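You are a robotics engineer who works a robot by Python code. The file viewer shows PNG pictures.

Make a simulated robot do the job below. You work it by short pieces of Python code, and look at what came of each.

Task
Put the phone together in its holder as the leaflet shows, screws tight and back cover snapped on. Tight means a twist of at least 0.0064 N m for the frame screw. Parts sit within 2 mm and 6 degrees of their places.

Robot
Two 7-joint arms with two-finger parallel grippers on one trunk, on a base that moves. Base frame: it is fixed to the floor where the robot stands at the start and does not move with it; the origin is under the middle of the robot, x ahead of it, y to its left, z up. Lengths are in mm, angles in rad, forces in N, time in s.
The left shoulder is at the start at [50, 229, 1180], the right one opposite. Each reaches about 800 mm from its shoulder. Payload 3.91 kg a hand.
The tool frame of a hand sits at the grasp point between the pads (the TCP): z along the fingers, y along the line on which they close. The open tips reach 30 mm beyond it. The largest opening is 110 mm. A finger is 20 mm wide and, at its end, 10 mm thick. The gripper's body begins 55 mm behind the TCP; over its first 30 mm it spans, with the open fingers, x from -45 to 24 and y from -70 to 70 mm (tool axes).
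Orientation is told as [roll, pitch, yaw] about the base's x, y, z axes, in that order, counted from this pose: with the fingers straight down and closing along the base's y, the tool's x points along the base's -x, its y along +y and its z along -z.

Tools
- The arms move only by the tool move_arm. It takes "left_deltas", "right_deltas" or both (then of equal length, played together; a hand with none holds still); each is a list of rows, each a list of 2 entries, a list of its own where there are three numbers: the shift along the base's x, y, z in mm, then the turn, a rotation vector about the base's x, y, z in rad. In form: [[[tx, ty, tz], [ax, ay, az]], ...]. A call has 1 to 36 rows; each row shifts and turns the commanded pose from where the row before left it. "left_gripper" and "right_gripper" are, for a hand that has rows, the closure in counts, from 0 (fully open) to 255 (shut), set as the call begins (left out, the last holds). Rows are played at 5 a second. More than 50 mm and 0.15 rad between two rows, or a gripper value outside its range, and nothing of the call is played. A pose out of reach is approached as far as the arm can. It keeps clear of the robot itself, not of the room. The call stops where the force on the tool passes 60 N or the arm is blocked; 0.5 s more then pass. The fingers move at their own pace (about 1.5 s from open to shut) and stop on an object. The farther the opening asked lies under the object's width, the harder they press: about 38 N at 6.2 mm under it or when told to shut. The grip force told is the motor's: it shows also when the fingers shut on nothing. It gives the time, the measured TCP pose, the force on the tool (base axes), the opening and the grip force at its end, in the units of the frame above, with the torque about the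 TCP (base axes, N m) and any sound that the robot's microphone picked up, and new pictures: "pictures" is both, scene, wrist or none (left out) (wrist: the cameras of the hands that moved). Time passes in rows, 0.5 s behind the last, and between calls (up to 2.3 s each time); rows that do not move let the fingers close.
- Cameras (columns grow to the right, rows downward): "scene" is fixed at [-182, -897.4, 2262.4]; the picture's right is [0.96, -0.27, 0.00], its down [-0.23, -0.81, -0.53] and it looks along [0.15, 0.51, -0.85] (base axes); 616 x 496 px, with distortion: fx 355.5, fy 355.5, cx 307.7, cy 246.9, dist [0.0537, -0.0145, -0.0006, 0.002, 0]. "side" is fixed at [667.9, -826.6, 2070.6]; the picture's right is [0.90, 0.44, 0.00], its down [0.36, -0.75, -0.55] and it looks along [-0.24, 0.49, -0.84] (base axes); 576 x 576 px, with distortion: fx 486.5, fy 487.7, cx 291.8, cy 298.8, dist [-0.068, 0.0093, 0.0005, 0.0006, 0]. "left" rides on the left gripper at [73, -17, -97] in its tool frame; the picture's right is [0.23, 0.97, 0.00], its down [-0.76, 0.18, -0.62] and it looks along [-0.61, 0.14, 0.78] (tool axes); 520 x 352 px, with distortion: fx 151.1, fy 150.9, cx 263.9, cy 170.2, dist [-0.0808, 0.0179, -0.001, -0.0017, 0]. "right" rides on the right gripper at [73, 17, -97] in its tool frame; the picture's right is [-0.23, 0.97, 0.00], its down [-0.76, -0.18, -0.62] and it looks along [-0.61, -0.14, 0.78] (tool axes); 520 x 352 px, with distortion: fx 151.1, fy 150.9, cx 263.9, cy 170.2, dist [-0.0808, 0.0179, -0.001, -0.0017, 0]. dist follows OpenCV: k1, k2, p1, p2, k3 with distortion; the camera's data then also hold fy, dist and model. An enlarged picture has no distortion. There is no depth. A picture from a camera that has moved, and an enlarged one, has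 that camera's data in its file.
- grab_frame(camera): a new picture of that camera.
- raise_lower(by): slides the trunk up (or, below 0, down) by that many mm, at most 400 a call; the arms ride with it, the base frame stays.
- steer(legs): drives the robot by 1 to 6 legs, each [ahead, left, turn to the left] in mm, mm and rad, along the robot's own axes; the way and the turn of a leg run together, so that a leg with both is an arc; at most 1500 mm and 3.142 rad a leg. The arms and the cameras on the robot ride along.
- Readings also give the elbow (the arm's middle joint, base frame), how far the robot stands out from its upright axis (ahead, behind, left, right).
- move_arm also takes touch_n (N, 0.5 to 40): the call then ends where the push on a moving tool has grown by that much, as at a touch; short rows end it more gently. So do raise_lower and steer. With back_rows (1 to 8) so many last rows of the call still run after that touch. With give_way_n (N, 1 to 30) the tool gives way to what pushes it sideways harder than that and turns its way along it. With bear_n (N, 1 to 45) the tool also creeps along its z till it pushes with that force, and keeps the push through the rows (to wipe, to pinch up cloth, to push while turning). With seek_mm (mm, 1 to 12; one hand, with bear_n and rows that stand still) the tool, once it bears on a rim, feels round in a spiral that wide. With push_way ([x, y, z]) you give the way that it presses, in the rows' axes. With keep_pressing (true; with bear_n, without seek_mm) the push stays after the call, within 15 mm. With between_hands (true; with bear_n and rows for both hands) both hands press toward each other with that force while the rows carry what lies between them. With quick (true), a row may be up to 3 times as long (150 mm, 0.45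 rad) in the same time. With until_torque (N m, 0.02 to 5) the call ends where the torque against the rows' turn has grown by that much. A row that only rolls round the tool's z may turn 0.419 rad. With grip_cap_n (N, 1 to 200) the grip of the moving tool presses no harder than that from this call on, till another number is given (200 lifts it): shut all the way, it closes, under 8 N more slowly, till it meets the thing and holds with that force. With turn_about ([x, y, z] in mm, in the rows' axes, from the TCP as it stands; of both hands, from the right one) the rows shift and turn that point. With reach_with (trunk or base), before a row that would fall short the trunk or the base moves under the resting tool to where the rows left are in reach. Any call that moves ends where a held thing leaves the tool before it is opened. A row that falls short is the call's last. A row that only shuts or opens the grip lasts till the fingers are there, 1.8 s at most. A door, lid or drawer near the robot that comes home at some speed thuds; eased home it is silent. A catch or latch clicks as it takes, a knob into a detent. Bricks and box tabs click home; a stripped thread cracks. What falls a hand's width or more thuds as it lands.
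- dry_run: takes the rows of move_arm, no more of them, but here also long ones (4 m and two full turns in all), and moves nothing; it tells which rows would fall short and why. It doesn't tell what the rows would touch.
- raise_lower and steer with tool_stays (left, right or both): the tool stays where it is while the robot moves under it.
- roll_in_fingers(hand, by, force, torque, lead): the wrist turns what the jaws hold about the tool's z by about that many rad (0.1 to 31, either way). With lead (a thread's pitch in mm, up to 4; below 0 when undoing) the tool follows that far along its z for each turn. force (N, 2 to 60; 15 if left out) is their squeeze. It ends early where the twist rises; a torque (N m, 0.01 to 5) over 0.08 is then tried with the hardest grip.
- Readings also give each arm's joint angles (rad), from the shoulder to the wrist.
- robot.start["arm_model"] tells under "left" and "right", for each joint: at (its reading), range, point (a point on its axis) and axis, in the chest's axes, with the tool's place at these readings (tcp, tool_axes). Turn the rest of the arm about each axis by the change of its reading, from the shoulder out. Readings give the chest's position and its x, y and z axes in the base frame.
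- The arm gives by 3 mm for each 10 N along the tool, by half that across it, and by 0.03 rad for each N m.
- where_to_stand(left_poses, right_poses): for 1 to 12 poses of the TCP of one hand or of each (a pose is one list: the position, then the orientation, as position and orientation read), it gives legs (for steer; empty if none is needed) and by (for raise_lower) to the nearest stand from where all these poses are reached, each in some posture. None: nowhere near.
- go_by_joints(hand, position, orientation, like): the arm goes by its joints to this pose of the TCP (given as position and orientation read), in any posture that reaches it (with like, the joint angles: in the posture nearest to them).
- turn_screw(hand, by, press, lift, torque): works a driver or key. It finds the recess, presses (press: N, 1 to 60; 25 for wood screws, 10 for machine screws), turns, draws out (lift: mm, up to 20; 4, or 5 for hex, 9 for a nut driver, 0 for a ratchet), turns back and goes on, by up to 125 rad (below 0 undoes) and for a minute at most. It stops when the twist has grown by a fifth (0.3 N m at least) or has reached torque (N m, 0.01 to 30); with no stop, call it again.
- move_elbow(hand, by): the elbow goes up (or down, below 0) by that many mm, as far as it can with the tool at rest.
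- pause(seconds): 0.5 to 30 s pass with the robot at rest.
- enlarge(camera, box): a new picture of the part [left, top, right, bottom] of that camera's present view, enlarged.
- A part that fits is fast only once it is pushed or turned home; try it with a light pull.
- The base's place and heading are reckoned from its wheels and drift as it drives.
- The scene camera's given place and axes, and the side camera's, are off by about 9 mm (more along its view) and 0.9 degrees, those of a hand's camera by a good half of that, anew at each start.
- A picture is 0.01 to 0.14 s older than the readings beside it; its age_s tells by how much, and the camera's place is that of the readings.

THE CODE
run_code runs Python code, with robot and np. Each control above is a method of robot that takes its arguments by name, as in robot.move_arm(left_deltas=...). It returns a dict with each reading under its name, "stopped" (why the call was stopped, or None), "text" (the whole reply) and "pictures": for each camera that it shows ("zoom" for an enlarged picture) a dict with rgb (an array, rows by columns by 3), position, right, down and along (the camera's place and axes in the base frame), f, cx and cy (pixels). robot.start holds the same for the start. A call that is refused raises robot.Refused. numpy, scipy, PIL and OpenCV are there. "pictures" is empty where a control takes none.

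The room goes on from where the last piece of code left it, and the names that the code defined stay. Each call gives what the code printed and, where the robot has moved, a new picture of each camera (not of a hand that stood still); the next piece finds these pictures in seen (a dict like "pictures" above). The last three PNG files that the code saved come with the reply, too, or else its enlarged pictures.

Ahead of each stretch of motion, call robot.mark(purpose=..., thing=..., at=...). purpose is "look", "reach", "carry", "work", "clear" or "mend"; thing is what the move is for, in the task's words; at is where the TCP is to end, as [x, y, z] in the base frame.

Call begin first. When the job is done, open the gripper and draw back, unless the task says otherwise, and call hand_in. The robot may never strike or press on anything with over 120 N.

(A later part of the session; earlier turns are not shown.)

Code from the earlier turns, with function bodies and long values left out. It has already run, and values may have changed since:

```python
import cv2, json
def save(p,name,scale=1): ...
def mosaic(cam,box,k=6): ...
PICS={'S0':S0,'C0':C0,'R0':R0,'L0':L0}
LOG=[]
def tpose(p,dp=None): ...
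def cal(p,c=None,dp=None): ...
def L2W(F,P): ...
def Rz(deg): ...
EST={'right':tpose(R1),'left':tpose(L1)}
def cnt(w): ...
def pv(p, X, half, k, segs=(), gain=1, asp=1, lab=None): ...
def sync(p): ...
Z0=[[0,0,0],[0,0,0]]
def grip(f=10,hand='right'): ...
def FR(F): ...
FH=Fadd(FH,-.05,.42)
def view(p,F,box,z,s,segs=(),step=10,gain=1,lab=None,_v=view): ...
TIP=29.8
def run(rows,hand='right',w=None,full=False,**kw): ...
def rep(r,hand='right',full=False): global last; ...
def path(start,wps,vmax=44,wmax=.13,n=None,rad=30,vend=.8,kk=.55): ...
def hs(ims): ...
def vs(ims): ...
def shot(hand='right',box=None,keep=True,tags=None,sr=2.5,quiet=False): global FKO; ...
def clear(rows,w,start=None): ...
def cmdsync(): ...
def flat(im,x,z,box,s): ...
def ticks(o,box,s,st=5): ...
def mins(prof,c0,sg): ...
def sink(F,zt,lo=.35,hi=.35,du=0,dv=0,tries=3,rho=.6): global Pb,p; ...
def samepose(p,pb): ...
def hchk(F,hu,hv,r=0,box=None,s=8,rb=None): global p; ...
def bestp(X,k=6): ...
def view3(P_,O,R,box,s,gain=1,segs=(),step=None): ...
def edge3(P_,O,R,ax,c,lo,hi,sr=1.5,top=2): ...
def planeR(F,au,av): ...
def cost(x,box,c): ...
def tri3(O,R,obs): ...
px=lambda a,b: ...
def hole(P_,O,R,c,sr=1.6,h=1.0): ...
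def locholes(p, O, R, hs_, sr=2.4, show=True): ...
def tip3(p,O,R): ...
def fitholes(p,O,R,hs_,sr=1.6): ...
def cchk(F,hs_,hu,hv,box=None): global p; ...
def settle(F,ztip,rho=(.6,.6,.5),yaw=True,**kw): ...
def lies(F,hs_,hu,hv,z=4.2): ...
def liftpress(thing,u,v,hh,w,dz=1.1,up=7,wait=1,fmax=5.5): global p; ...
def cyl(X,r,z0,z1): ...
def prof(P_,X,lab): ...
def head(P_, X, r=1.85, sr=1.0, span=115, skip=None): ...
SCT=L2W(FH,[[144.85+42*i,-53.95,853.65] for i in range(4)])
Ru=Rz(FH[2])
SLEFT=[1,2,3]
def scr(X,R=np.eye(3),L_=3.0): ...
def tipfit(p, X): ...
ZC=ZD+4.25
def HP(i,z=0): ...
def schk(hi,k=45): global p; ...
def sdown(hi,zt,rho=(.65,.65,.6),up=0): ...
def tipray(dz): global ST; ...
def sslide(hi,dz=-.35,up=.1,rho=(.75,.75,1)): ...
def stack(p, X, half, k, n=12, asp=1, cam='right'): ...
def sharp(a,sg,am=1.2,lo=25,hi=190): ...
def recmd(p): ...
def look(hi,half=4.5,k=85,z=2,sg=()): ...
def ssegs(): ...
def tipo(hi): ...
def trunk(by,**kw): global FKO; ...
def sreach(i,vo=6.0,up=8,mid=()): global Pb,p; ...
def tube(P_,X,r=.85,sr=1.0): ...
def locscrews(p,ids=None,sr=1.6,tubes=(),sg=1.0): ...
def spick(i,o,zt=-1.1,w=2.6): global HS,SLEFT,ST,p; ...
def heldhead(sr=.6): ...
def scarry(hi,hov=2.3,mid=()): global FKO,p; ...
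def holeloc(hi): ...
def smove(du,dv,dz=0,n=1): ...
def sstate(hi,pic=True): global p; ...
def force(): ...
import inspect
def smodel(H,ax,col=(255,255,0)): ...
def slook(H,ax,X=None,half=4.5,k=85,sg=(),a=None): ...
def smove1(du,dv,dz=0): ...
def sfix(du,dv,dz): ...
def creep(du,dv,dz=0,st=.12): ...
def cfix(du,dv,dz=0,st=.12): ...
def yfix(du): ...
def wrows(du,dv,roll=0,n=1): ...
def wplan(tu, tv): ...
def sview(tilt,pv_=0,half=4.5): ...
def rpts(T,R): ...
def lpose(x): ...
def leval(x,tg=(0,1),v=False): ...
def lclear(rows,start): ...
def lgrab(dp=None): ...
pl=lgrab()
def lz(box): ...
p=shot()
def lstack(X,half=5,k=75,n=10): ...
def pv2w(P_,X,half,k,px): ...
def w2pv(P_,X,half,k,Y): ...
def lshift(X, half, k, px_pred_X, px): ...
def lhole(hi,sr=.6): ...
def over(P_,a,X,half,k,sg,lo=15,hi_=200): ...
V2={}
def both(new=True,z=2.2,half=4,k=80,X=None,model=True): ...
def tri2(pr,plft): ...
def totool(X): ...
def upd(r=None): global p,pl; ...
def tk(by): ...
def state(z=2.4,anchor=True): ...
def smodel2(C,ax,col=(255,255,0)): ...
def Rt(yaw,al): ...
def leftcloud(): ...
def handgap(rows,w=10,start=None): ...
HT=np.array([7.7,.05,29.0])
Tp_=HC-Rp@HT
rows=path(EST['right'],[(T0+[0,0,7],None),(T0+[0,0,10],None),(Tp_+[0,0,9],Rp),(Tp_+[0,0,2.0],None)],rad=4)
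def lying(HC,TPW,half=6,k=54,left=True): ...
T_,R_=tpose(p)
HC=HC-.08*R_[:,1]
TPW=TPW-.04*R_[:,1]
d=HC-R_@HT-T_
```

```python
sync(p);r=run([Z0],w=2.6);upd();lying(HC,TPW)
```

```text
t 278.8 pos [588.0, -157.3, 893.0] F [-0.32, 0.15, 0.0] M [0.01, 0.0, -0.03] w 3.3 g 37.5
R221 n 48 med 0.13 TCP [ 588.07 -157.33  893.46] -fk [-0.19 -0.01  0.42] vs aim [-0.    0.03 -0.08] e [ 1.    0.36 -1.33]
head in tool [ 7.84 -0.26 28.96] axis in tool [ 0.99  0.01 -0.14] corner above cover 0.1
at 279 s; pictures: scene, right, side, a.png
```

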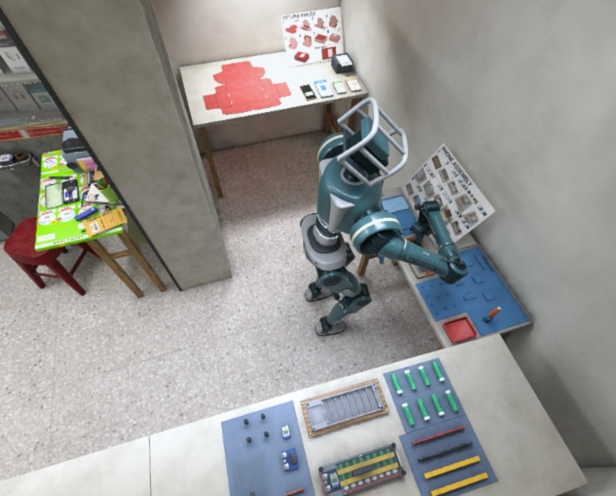

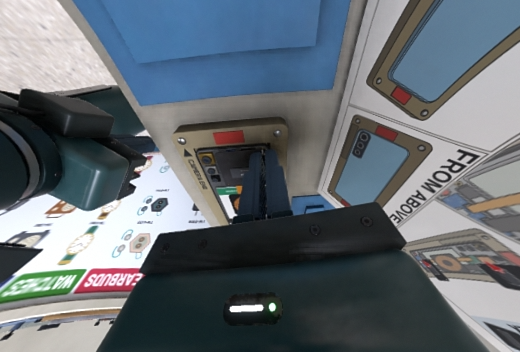

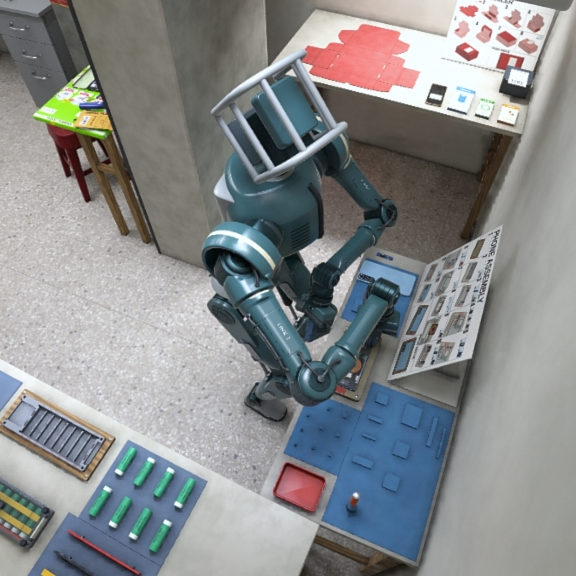

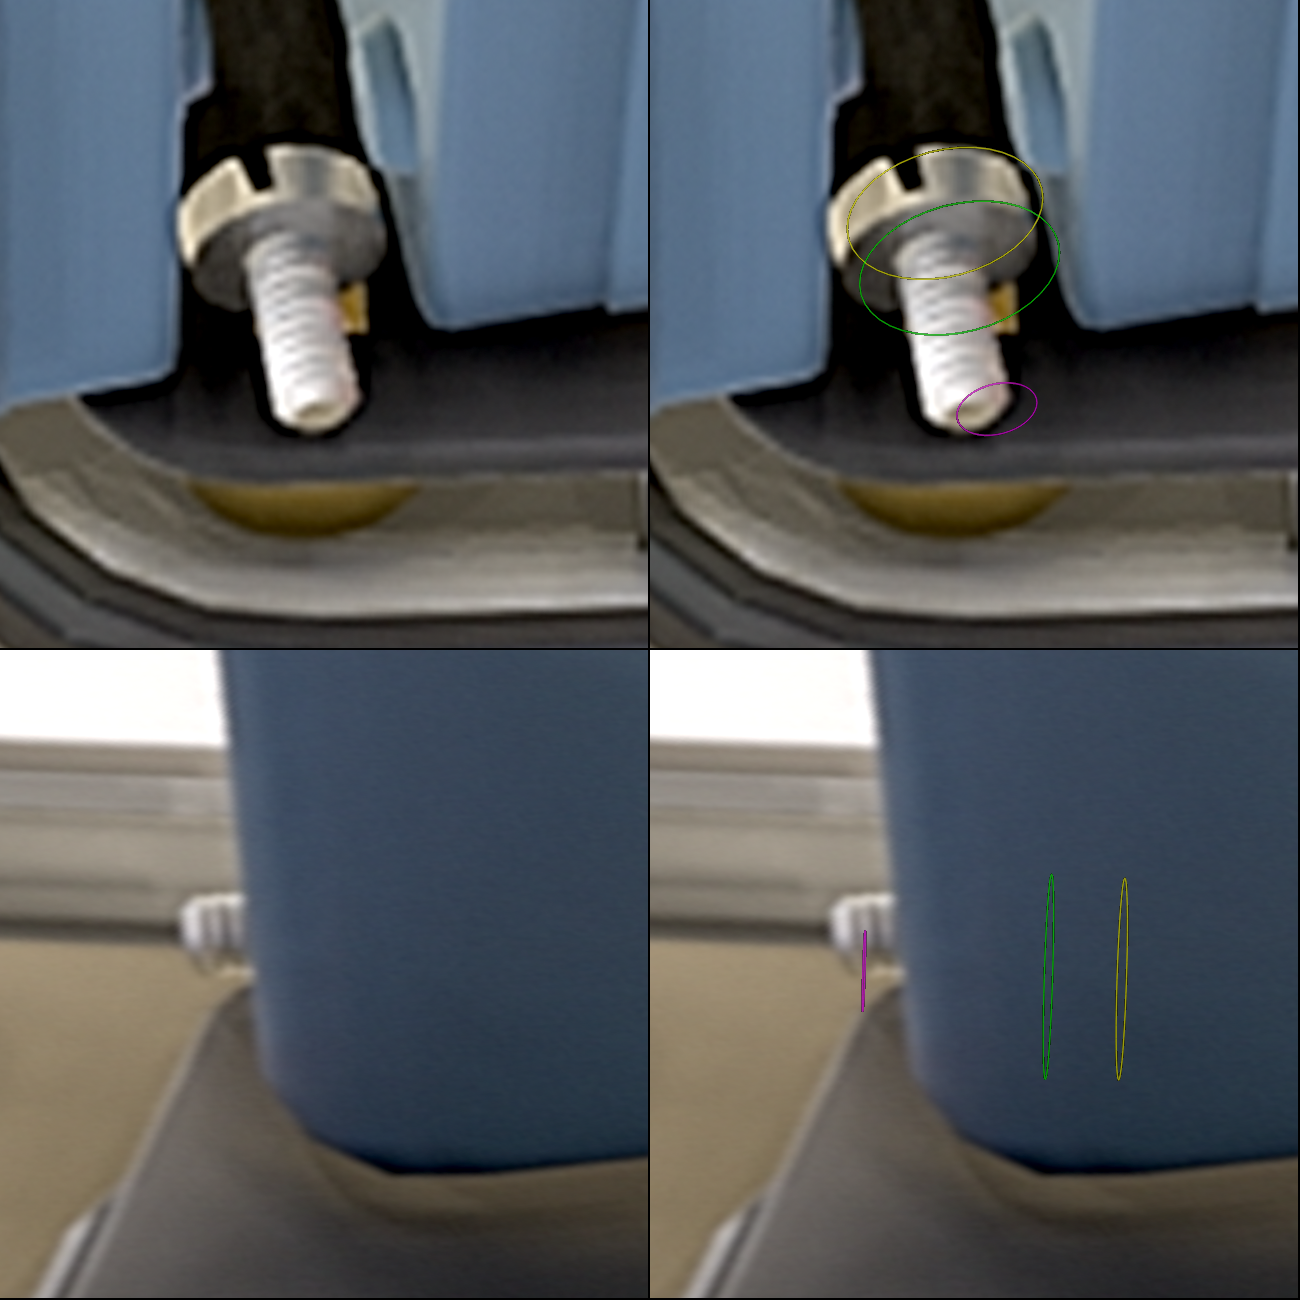

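```python
HT=np.array([7.8,.22,28.72]);AX=np.array([.985,.04,-.17]);AX/=np.linalg.norm(AX)
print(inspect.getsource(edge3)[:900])
save(hs([view(p,FH,(-165,-150,15,45),850.1,20,step=2),view(PICS['R217'],FH,(-165,-150,15,45),850.1,20,step=2),view(PICS['R218'],FH,(-165,-150,15,45),850.1,20,step=2)]),'a.png')
Rw=Rt(FH[2]-90,20);UW=-157.2;ZW=850.1;VW=25
def wallT(s,h,R=None): R=Rw if R is None else R;return L2W(FH,[UW+s,VW,ZW+h])[0]-R@HT
recmd(p);cmdsync();T0=EST['right'][0];T1=wallT(8,0)
rows=path(EST['right'],[(T0+[0,0,7],None),(T0+[0,25,10],None),(T1+[0,-4,12],Rw),(T1,None)],rad=8,vmax=36)
print(T1);clear(rows,4);handgap(rows,4);print(robot.dry_run(right_deltas=rows)['text'])
```

```text
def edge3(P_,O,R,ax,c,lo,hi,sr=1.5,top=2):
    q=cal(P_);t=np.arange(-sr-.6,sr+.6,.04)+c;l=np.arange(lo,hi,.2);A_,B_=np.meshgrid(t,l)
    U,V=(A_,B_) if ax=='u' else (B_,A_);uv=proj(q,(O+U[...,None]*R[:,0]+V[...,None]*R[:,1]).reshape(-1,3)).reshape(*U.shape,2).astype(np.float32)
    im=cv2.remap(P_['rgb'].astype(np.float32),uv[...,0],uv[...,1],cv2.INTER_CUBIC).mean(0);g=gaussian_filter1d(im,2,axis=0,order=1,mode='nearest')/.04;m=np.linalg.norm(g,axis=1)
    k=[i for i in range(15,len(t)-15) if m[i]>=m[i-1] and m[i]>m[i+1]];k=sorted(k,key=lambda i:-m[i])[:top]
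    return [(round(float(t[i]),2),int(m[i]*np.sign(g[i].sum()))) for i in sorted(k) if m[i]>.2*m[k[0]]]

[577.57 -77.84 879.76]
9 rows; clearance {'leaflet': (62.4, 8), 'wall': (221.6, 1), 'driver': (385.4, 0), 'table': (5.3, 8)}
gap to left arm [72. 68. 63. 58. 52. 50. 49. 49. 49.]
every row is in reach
at 279 s; pictures: scene, side, a.png
```

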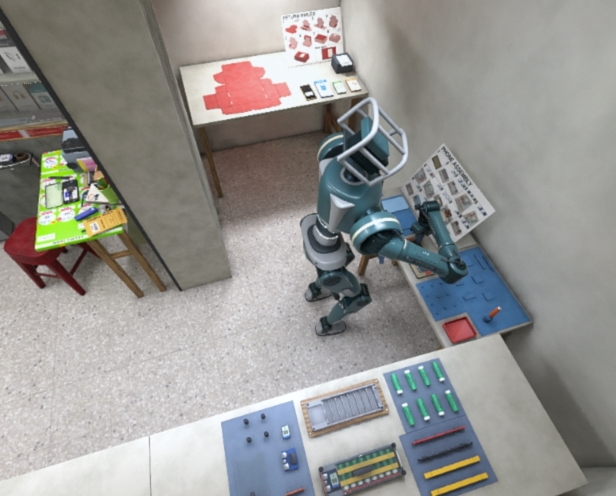

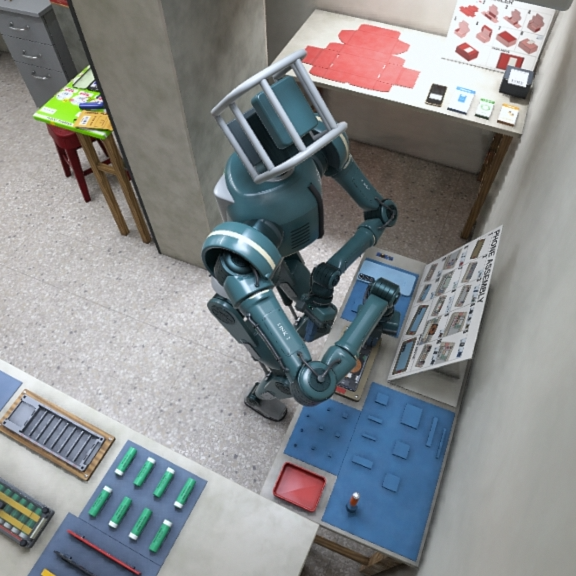

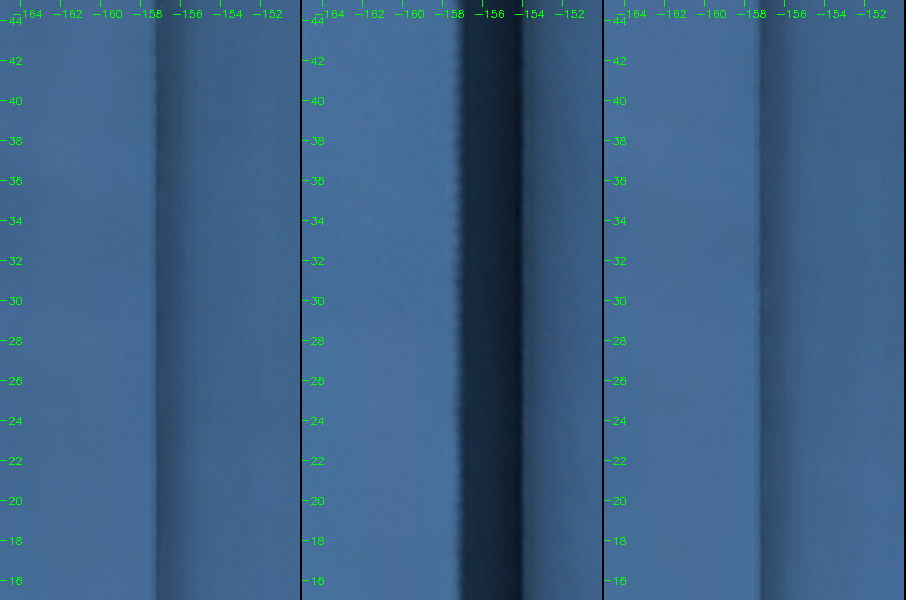

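```python
robot.mark(purpose='mend',thing='screw',at=T1.tolist())
r=run(rows+[Z0])
def wstate(half=6,k=62):
    global p
    p=shot();T_,R_=tpose(p);C=T_+R_@HT;ax=R_@AX;q=FR(FH).T@(C-L2W(FH,[UW,VW,ZW])[0]);a=FR(FH).T@ax
    print('head s,v,h',q,'beta %.1f'%np.degrees(np.arctan2(-a[2],-a[0])))
    X=C+2*ax;sg=smodel2(C,ax)+[(L2W(FH,np.array([[UW,VW-8,ZW],[UW,VW+8,ZW]])),(0,255,255))];V2.update(r=stack(p,X,half,k,8),X=X,half=half,k=k);save(over(p,V2['r'],X,half,k,sg),'a.png');return q
def wredo():
    T_,R_=tpose(p);C=T_+R_@HT;ax=R_@AX;sg=smodel2(C,ax)+[(L2W(FH,np.array([[UW,VW-8,ZW],[UW,VW+8,ZW]])),(0,255,255))];save(over(p,V2['r'],V2['X'],V2['half'],V2['k'],sg),'a.png')
q=wstate()
```

```text
t 279.6 pos [587.6, -158.3, 896.0] F [0.9, 0.6, -0.2] M [0.02, 0.02, 0.0] w 3.5 g 0.0 STOP stopped in row 2 (right hand): the held thing left the tool; the commanded pose is now the measured one
    ['stopped in row 2 (right hand): the held thing left the tool; the commanded pose is now the measured one']
   (estimate reset to the reading)
R222 n 49 med 0.12 TCP [ 587.87 -157.26  895.33] -fk [-0.03 -0.28  0.46] vs aim [ 0.27  1.04 -0.67] e [ 11.06 -78.17  14.88]
head s,v,h [80.59  5.76 15.86] beta -3.8
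at 283 s; pictures: scene, side, a.png
```

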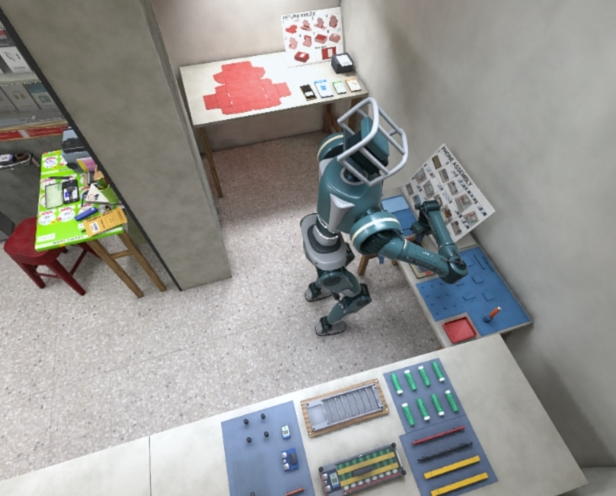

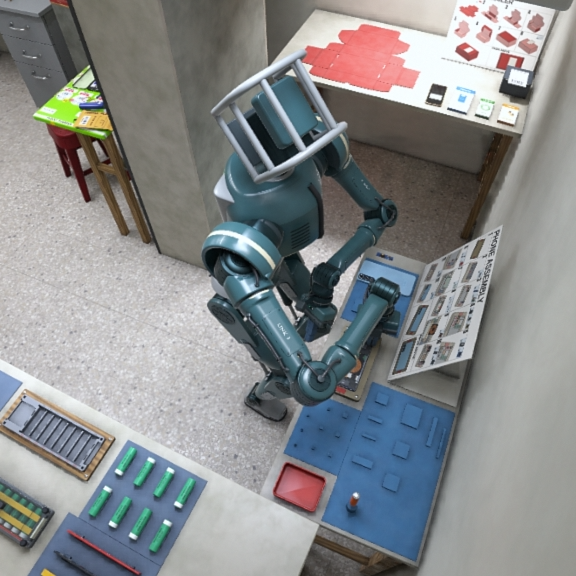

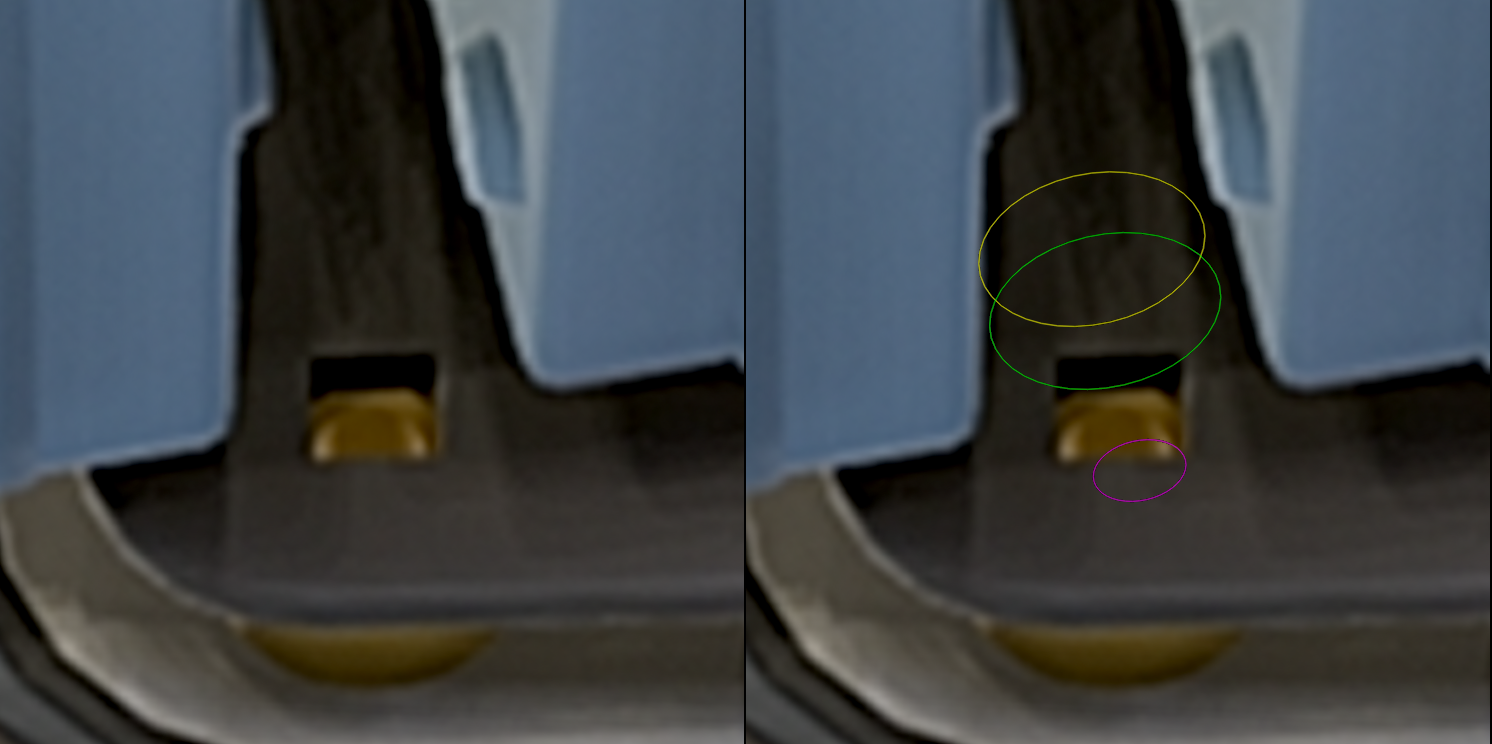

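```python
print(last['text'][-400:])
def wide(cam,box,k=6): 
    m=mosaic(cam,box,k);return m
mr=mosaic('right',[100,0,420,240],6);save(mr['rgb'],'a.png')
ml=mosaic('left',[0,0,200,300],4);save(np.rot90(ml['rgb'],-1),'b.png')
```

```text
llow a turn about the tool's z of: [3.491, -2.618]
trunk travel left (down, up): [-409.0, 94.0]
robot x, y, heading: [217.5, -61.5, 0.012]
stands out: [428.0, 295.0, 331.0, 435.0]
chest position: [217.8, -58.5, 1188.8]
chest axes: [[1.0, 0.0091, 0.0], [-0.0091, 1.0, 0.0003], [0.0, -0.0003, 1.0]]
stopped in row 2 (right hand): the held thing left the tool; the commanded pose is now the measured one
at 283 s; pictures: b.png
```

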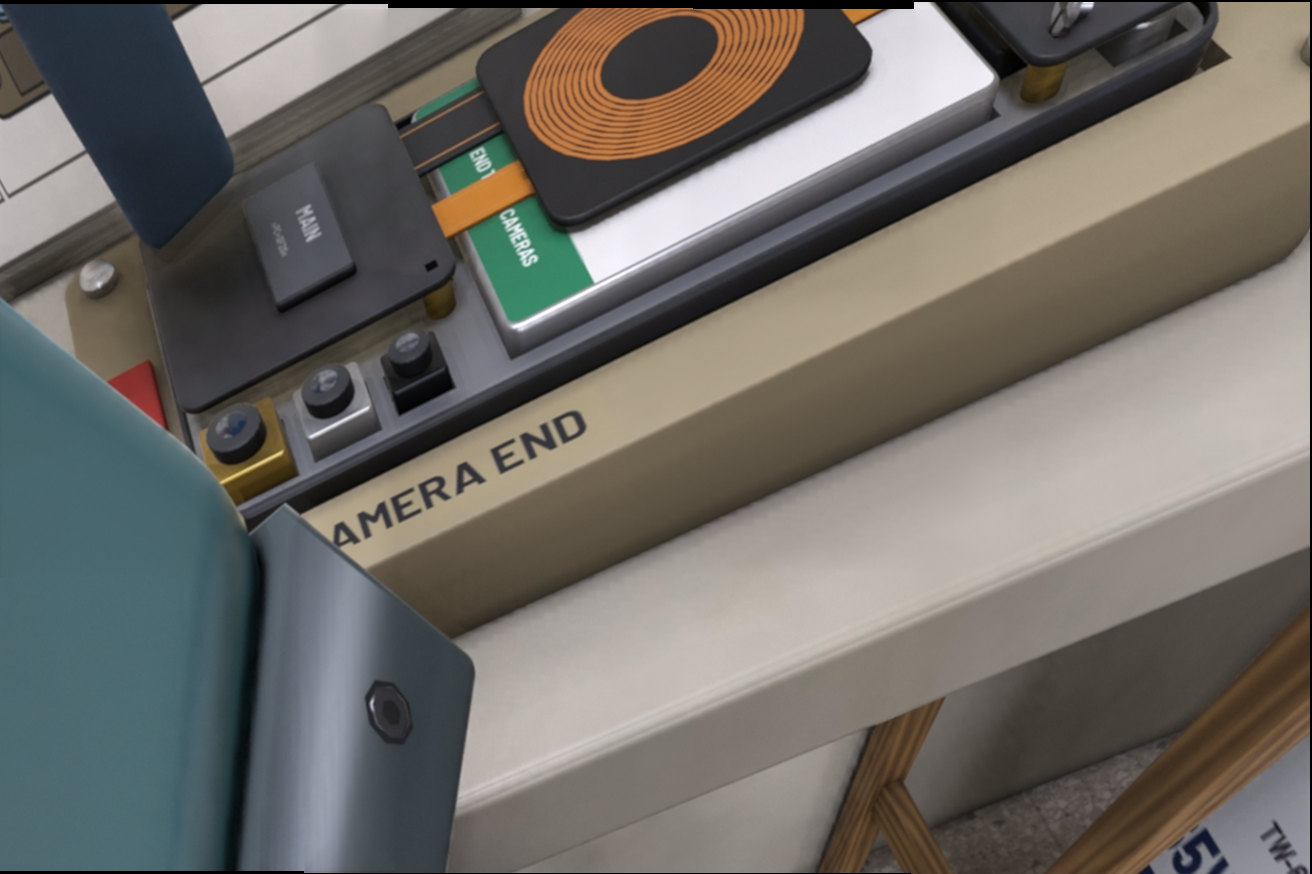

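```python
print(mr['rgb'].shape)
a=mr['rgb'];H_,W_=a.shape[:2];save(a[H_//3:,:W_*2//3],'c.png');save(cv2.resize(a,None,fx=.55,fy=.55,interpolation=cv2.INTER_AREA),'d.png')
```

```text
(1592, 2121, 3)
at 283 s; pictures: c.png, d.png
```

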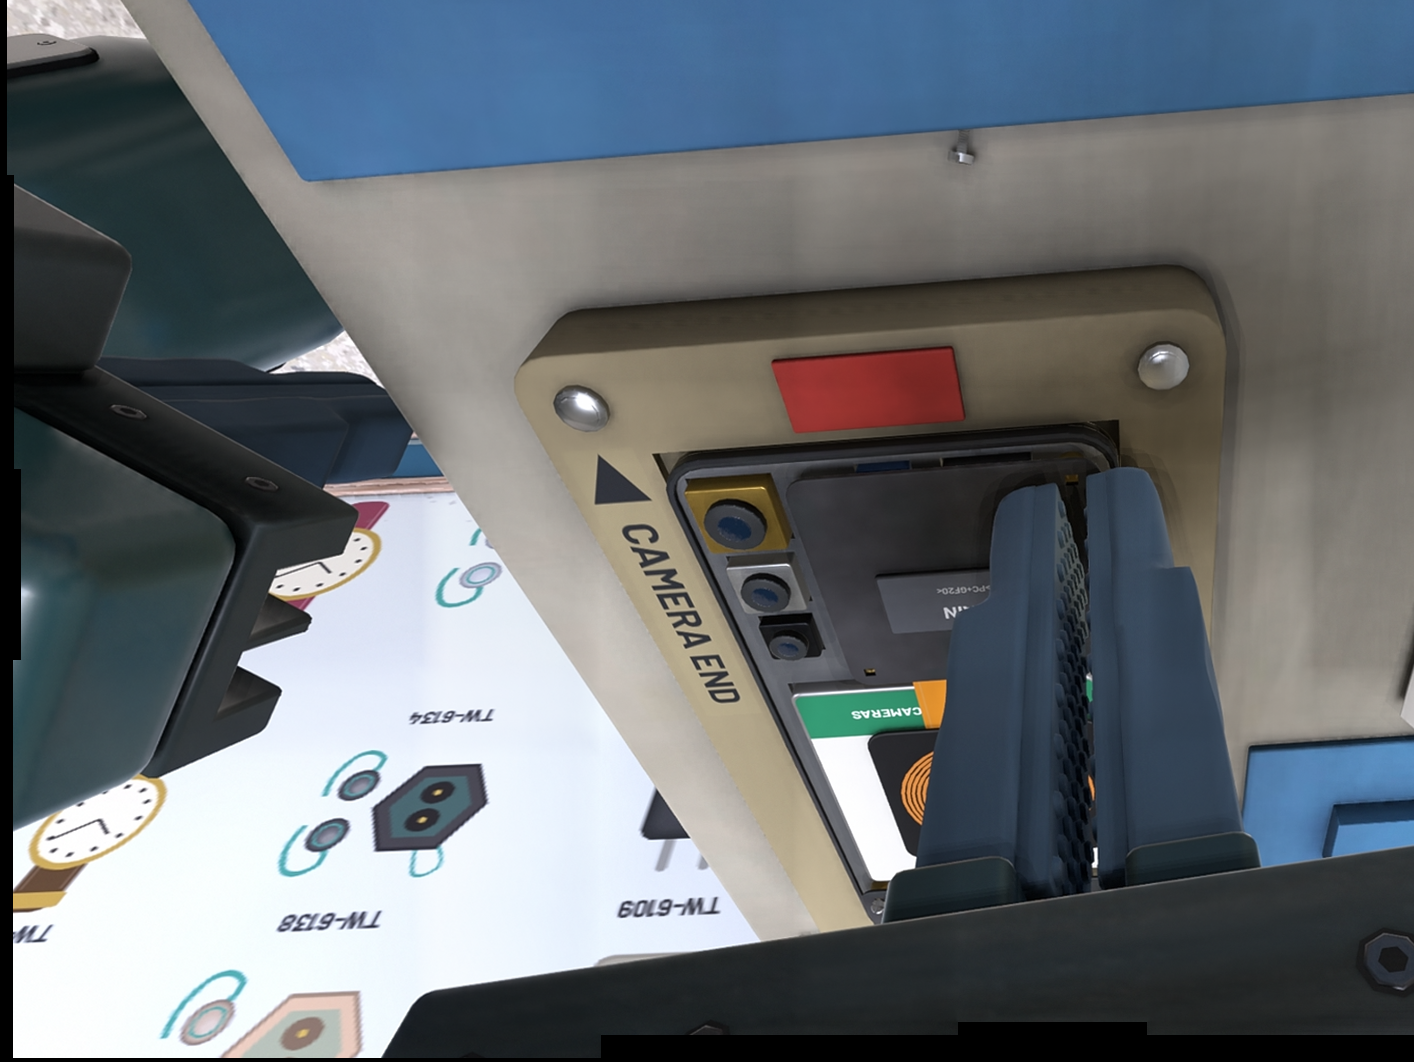

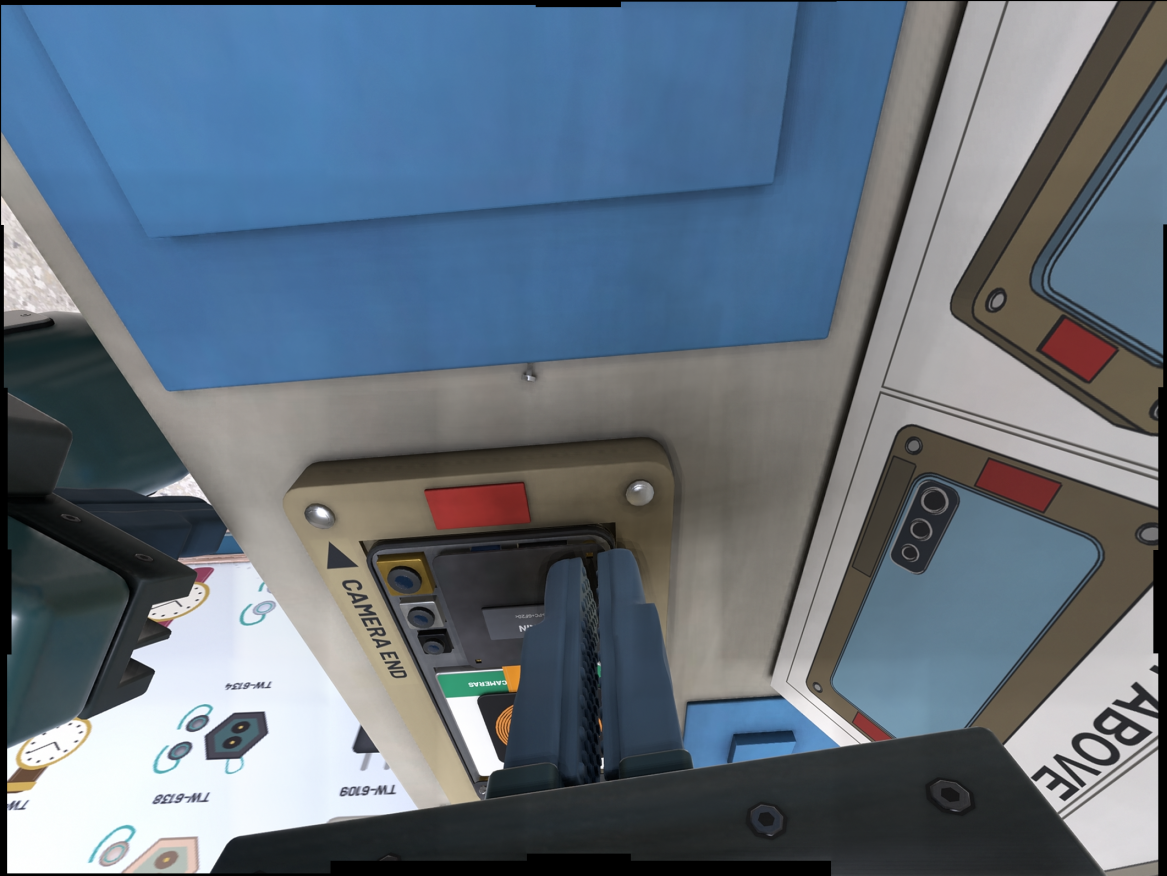

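```python
prev=None
for l in LOG:
    w=l.get('right_gripper_width');g=l.get('right_grip_force')
    if w is None: continue
    if prev and w<7.5 and (prev[1]-w>1 or abs(g-prev[2])>2): print(prev,'->',(l['time_s'],w,g),[x for x in l['text'].split('\n') if 'grip' in x.lower() and not x.startswith(('left_','right_'))])
    prev=(l['time_s'],w,g)
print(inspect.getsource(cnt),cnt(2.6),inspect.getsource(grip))
save(pv(p,L2W(FH,[-121,17,842])[0],8,40),'a.png')
```

```text
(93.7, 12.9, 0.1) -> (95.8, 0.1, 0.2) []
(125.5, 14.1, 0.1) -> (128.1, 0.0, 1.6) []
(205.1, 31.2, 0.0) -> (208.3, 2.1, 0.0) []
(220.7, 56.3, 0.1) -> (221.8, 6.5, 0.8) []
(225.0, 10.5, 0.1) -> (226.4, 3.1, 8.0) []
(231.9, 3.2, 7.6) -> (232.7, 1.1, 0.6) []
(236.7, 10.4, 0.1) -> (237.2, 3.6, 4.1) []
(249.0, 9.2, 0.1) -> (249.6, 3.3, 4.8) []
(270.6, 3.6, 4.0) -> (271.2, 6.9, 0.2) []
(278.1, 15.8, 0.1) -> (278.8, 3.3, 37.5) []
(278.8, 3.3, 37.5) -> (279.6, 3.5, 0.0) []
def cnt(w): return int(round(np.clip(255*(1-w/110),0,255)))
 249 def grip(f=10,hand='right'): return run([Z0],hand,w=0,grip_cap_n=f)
at 283 s; pictures: a.png
```

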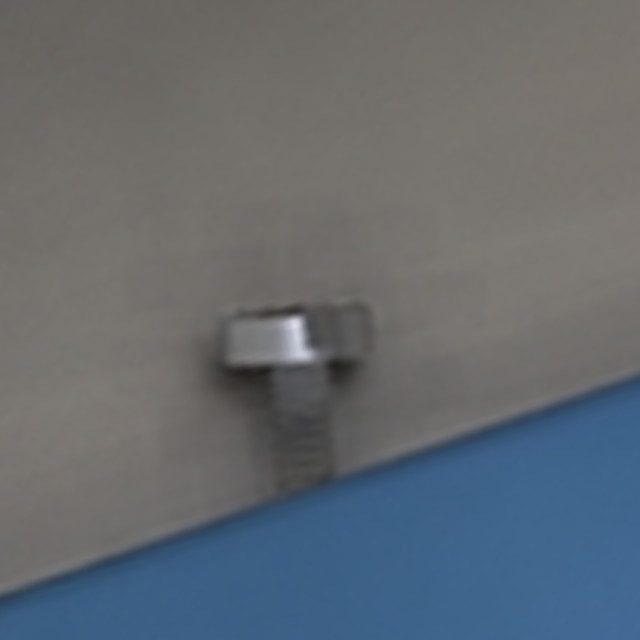

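```python
q=PICS['R217'];C=FR(FH).T@(cal(q)['position']-[FH[0],FH[1],0]);print('cam',C)
ims=[]
for k in ['R217','R205','R222','R164']:
    q=PICS[k];C=FR(FH).T@(cal(q)['position']-[FH[0],FH[1],0]);O=L2W(FH,[0,0,842.2])[0]
    print(k,C.round(1),'mat edge',edge3(q,O,FR(FH),'u',-124.5,-20,5,2.5,3),'pedestal',edge3(q,O,FR(FH),'u',-157,-20,5,3,3),'holder end',edge3(q,O,FR(FH),'u',-104,-20,5,3,3))
    ims.append(view(q,FH,(-132,-98,-5,30),842.2,11,step=4))
save(hs(ims),'a.png')
pl=dict(pl);Cl=FR(FH).T@(cal(pl)['position']-[FH[0],FH[1],0]);print(Cl)
ml2=dict(ml,cam='left',Tp=pl['Tp'],TR=pl['TR'],dp=pl['dp'])
Rv=FR(FH)[:,[0,2,1]]*[1,1,-1];O=L2W(FH,[0,-58.2,0])[0]
save(view3(ml2,O,Rv,(-50,10,832,862),14,step=2),'b.png');print(edge3(ml2,O,Rv,'v',841,-30,0,2.5,3),edge3(ml2,O,Rv,'v',856,-10,10,2.5,3))
```

```text
cam [-87.1  -48.45 989.29]
R217 [-87.1 -48.4 989.3] mat edge [(-125.56, -136), (-125.24, -221), (-124.88, 379)] pedestal [(-157.8, 242), (-157.28, 57)] holder end [(-105.8, -38), (-103.72, -96), (-103.4, 114)]
R205 [-116.7  -38.8  991.5] mat edge [(-125.88, -94), (-125.36, -209), (-125.04, 434)] pedestal [(-159.76, -74), (-159.36, -289), (-157.52, 258)] holder end [(-102.28, -252), (-101.96, 109)]
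R222 [-166.5   33.4  982.9] mat edge [(-125.36, -110), (-125.04, 272)] pedestal [(-156.68, -220)] holder end [(-103.44, -50), (-102.84, -248)]
R164 [-72.4 -75.5 988.6] mat edge [(-125.68, -156), (-125.24, -195), (-124.76, 335)] pedestal [(-158.0, 229), (-157.44, 63)] holder end [(-105.28, -76), (-104.92, 90), (-102.16, -117)]
[ -49.8  -173.02  928.6 ]
[(841.94, -177)] [(857.26, 170)]
at 283 s; pictures: a.png, b.png
```

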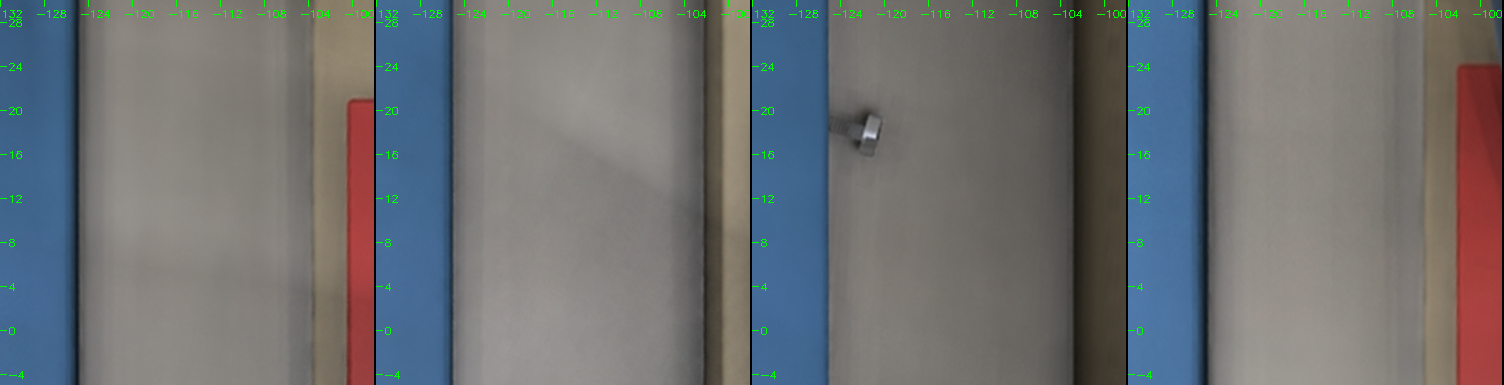

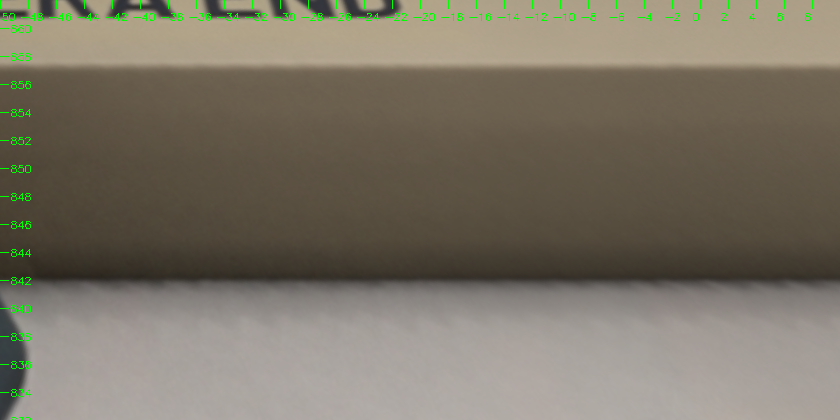

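```python
def gapof(k):
    q=PICS[k];T_,R_=tpose(q);O=T_+R_@[10,0,0];Rv=np.c_[R_[:,1],R_[:,2],R_[:,0]]
    return [edge3(q,O,Rv,'u',c,18,27,1.0,2) for c in(-5.6,-2.3,2.3,5.6)],q
ims=[]
for k in ['R182','R188','R195','R202','R205','R215','R221','R222']:
    e,q=gapof(k);print(k,e);T_,R_=tpose(q);ims.append(view3(q,T_+R_@[10,0,0],np.c_[-R_[:,1],-R_[:,2],R_[:,0]],(-4,4,-33,-20),23))
save(hs(ims),'a.png')
```

```text
R182 [[(-6.52, -19), (-6.0, -25)], [(-2.42, -87), (-1.74, -39)], [(1.3, -49), (2.74, 121)], [(5.8, -58), (6.36, 29)]]
R188 [[(-6.44, -22), (-6.0, -32)], [(-1.7, -45), (-1.38, -35)], [(2.42, -39), (2.74, 80)], [(5.8, -32), (6.2, 20)]]
R195 [[(-6.48, -18), (-5.92, -25)], [(-2.74, 37), (-2.38, -90)], [(1.54, 158), (1.94, -149)], [(5.72, -62), (6.16, 34)]]
R202 [[(-5.96, -35), (-5.56, 34)], [(-2.38, 29), (-1.58, -63)], [(1.54, 84), (1.86, -94)], [(6.04, 19), (6.36, 19)]]
R205 [[(-6.0, -39), (-5.64, 78)], [(-2.66, -34), (-1.74, -59)], [(2.3, -42), (2.58, 117)], [(5.72, -17), (6.44, 13)]]
R215 [[(-6.36, -23), (-5.96, -29)], [(-2.38, -25), (-1.58, -45)], [(1.82, 28), (2.58, 37)], [(5.68, -6), (6.12, 27)]]
R221 [[(-5.84, -35), (-5.48, 25)], [(-2.18, 47), (-1.66, -75)], [(1.94, 27), (2.46, 90)], [(5.12, -7), (5.68, -27)]]
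R222 [[(-5.92, -30), (-5.56, 15)], [(-2.34, 95), (-1.66, -103)], [(2.06, 58), (2.58, 209)], [(5.28, -11), (5.8, -38)]]
at 283 s; pictures: a.png
```

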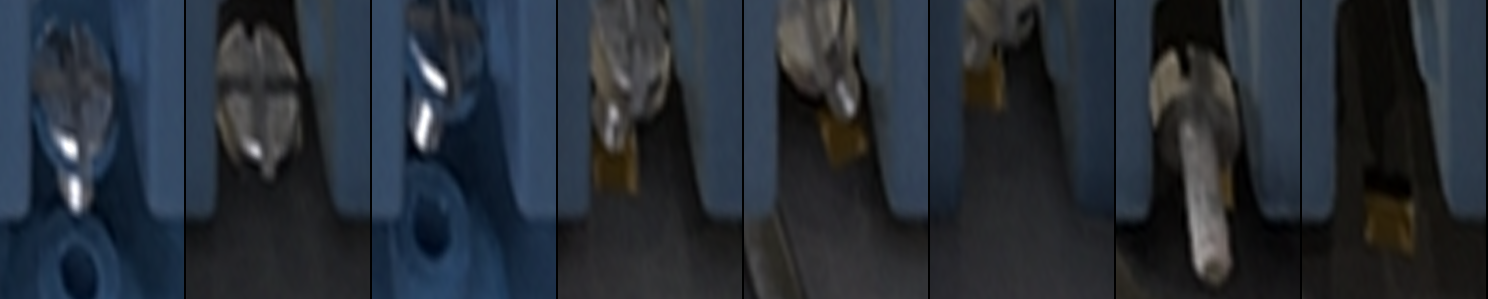

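```python
recmd(p);cmdsync();T0=EST['right'][0];T=SCT[3]+FR(FH)@[0,6.3,-.3+TIP]
rows=path(EST['right'],[(T0+[0,0,9],None),([570,-300,906],Rz(-35)),([T[0]+2,T[1]+14,902],Ru),(T+[0,0,7],None),(T,None)],rad=14)
clear(rows,10);handgap(rows);t=robot.dry_run(right_deltas=rows)['text'];print(t)
if 'every row' in t:
    robot.mark(purpose='reach',thing='screw',at=(T-[0,0,.8]).tolist());run(rows+[Z0],w=9.3)
    def sfind(i):
        global p
        p=shot();ih=locscrews(p,tubes=[j for j in range(4) if j not in SLEFT]);o=tip3(p,SCT[i],FR(FH));save(vs([ih,pv(p,SCT[i],12,30,(),1.4,.7)]),'a.png');return o
    o=sfind(3)
```

```text
17 rows; clearance {'leaflet': (62.3, 0), 'wall': (222.4, 0), 'driver': (131.1, 16), 'table': (10.4, 16)}
gap to left arm [72. 75. 83. 71. 69. 78. 92. 99. 99. 99. 99. 99. 99. 99. 99. 99. 99.]
every row is in reach
t 286.3 pos [524.8, -503.5, 883.0] F [0.0, -0.9, 0.4] M [0.01, 0.01, -0.02] w 9.1 g 0.1
R223 n 4 med 1.34 TCP [ 525.62 -503.93  883.29] -fk [ 0.58 -0.42  0.14] vs aim [ 0.64 -0.62  0.14] e [ 1.39  0.63 -0.56]
marks 4 hand [ 0.04 -0.07 -0.18] res px [0.12 0.04 0.08 0.13]
tip centre in part [ 0.77  6.86 -0.34] lean [-0.17 -0.1 ] yaw -0.02
at 286 s; pictures: scene, right, side, a.png
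```

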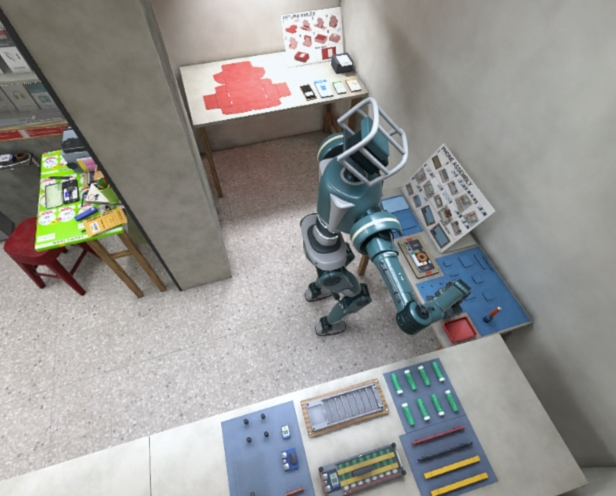

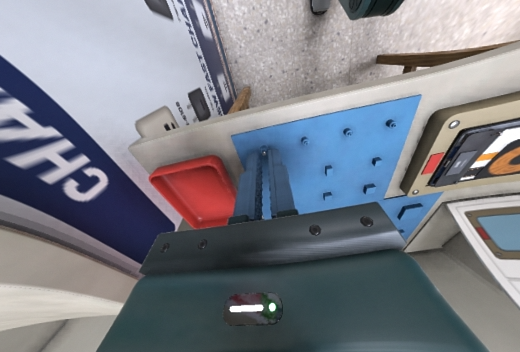

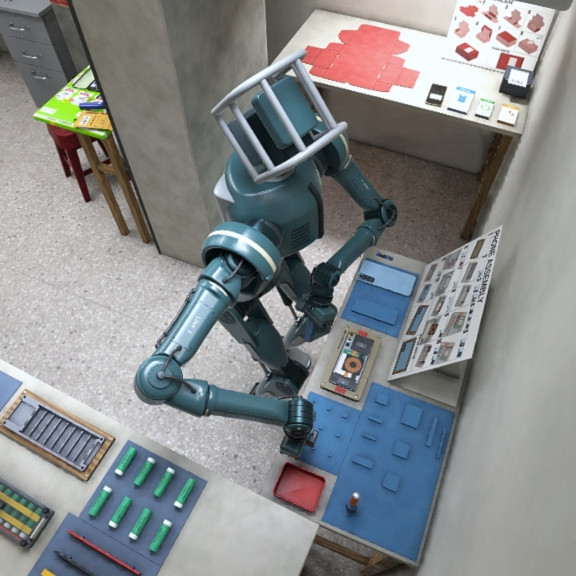

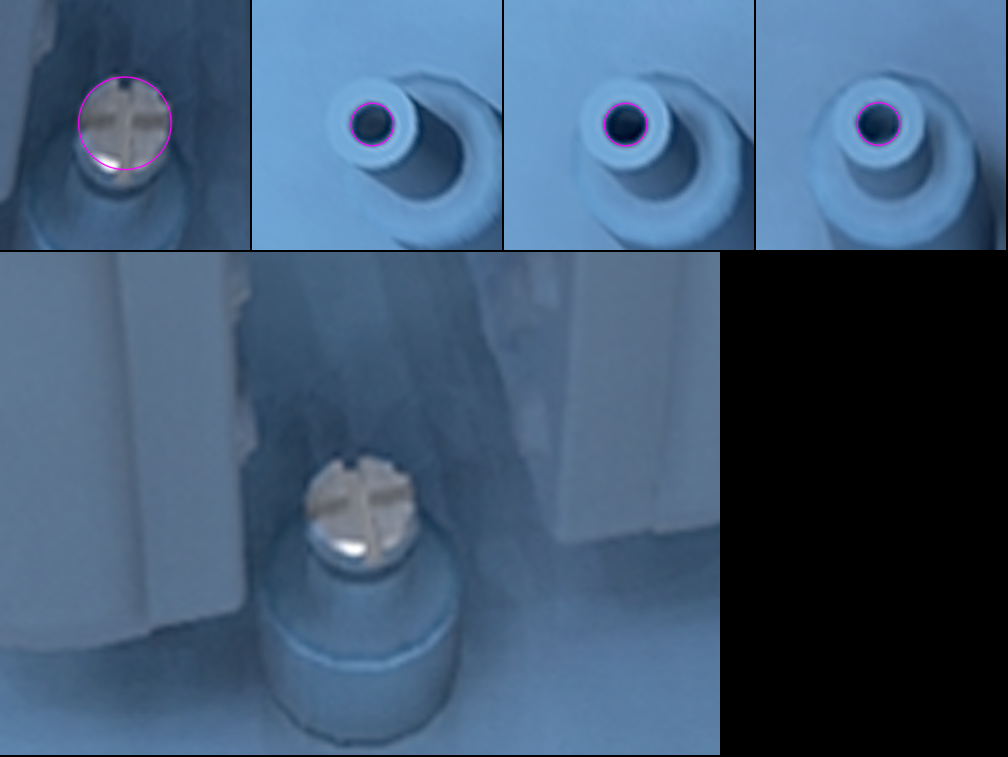

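```python
sync(p);run([[[0,0,0],[0,0,-.088]],Z0]);tk(-.6);o=sfind(3);print('head in tool',totool(SCT[3]))
```

```text
t 287.0 pos [525.9, -504.3, 883.3] F [-0.4, -0.6, 0.4] M [0.02, 0.01, 0.03] w 9.1 g 0.1
t 287.6 pos [525.9, -504.3, 883.3] F [-0.1, -0.5, 0.3] M [-0.03, 0.02, -0.01] w 9.1 g 0.0
R224 n 4 med 1.80 TCP [ 526.05 -502.87  883.28] -fk [ 0.7  -0.22  0.57] vs aim [0.39 1.13 0.77] e [1.82 1.69 0.03]
marks 4 hand [ 0.12 -0.11  0.16] res px [0.18 0.07 0.07 0.18]
tip centre in part [-0.24  7.41 -0.01] lean [-0.19 -0.05] yaw 5.15
head in tool [ 7.35 -0.91 29.82]
at 288 s; pictures: scene, right, side, a.png
```

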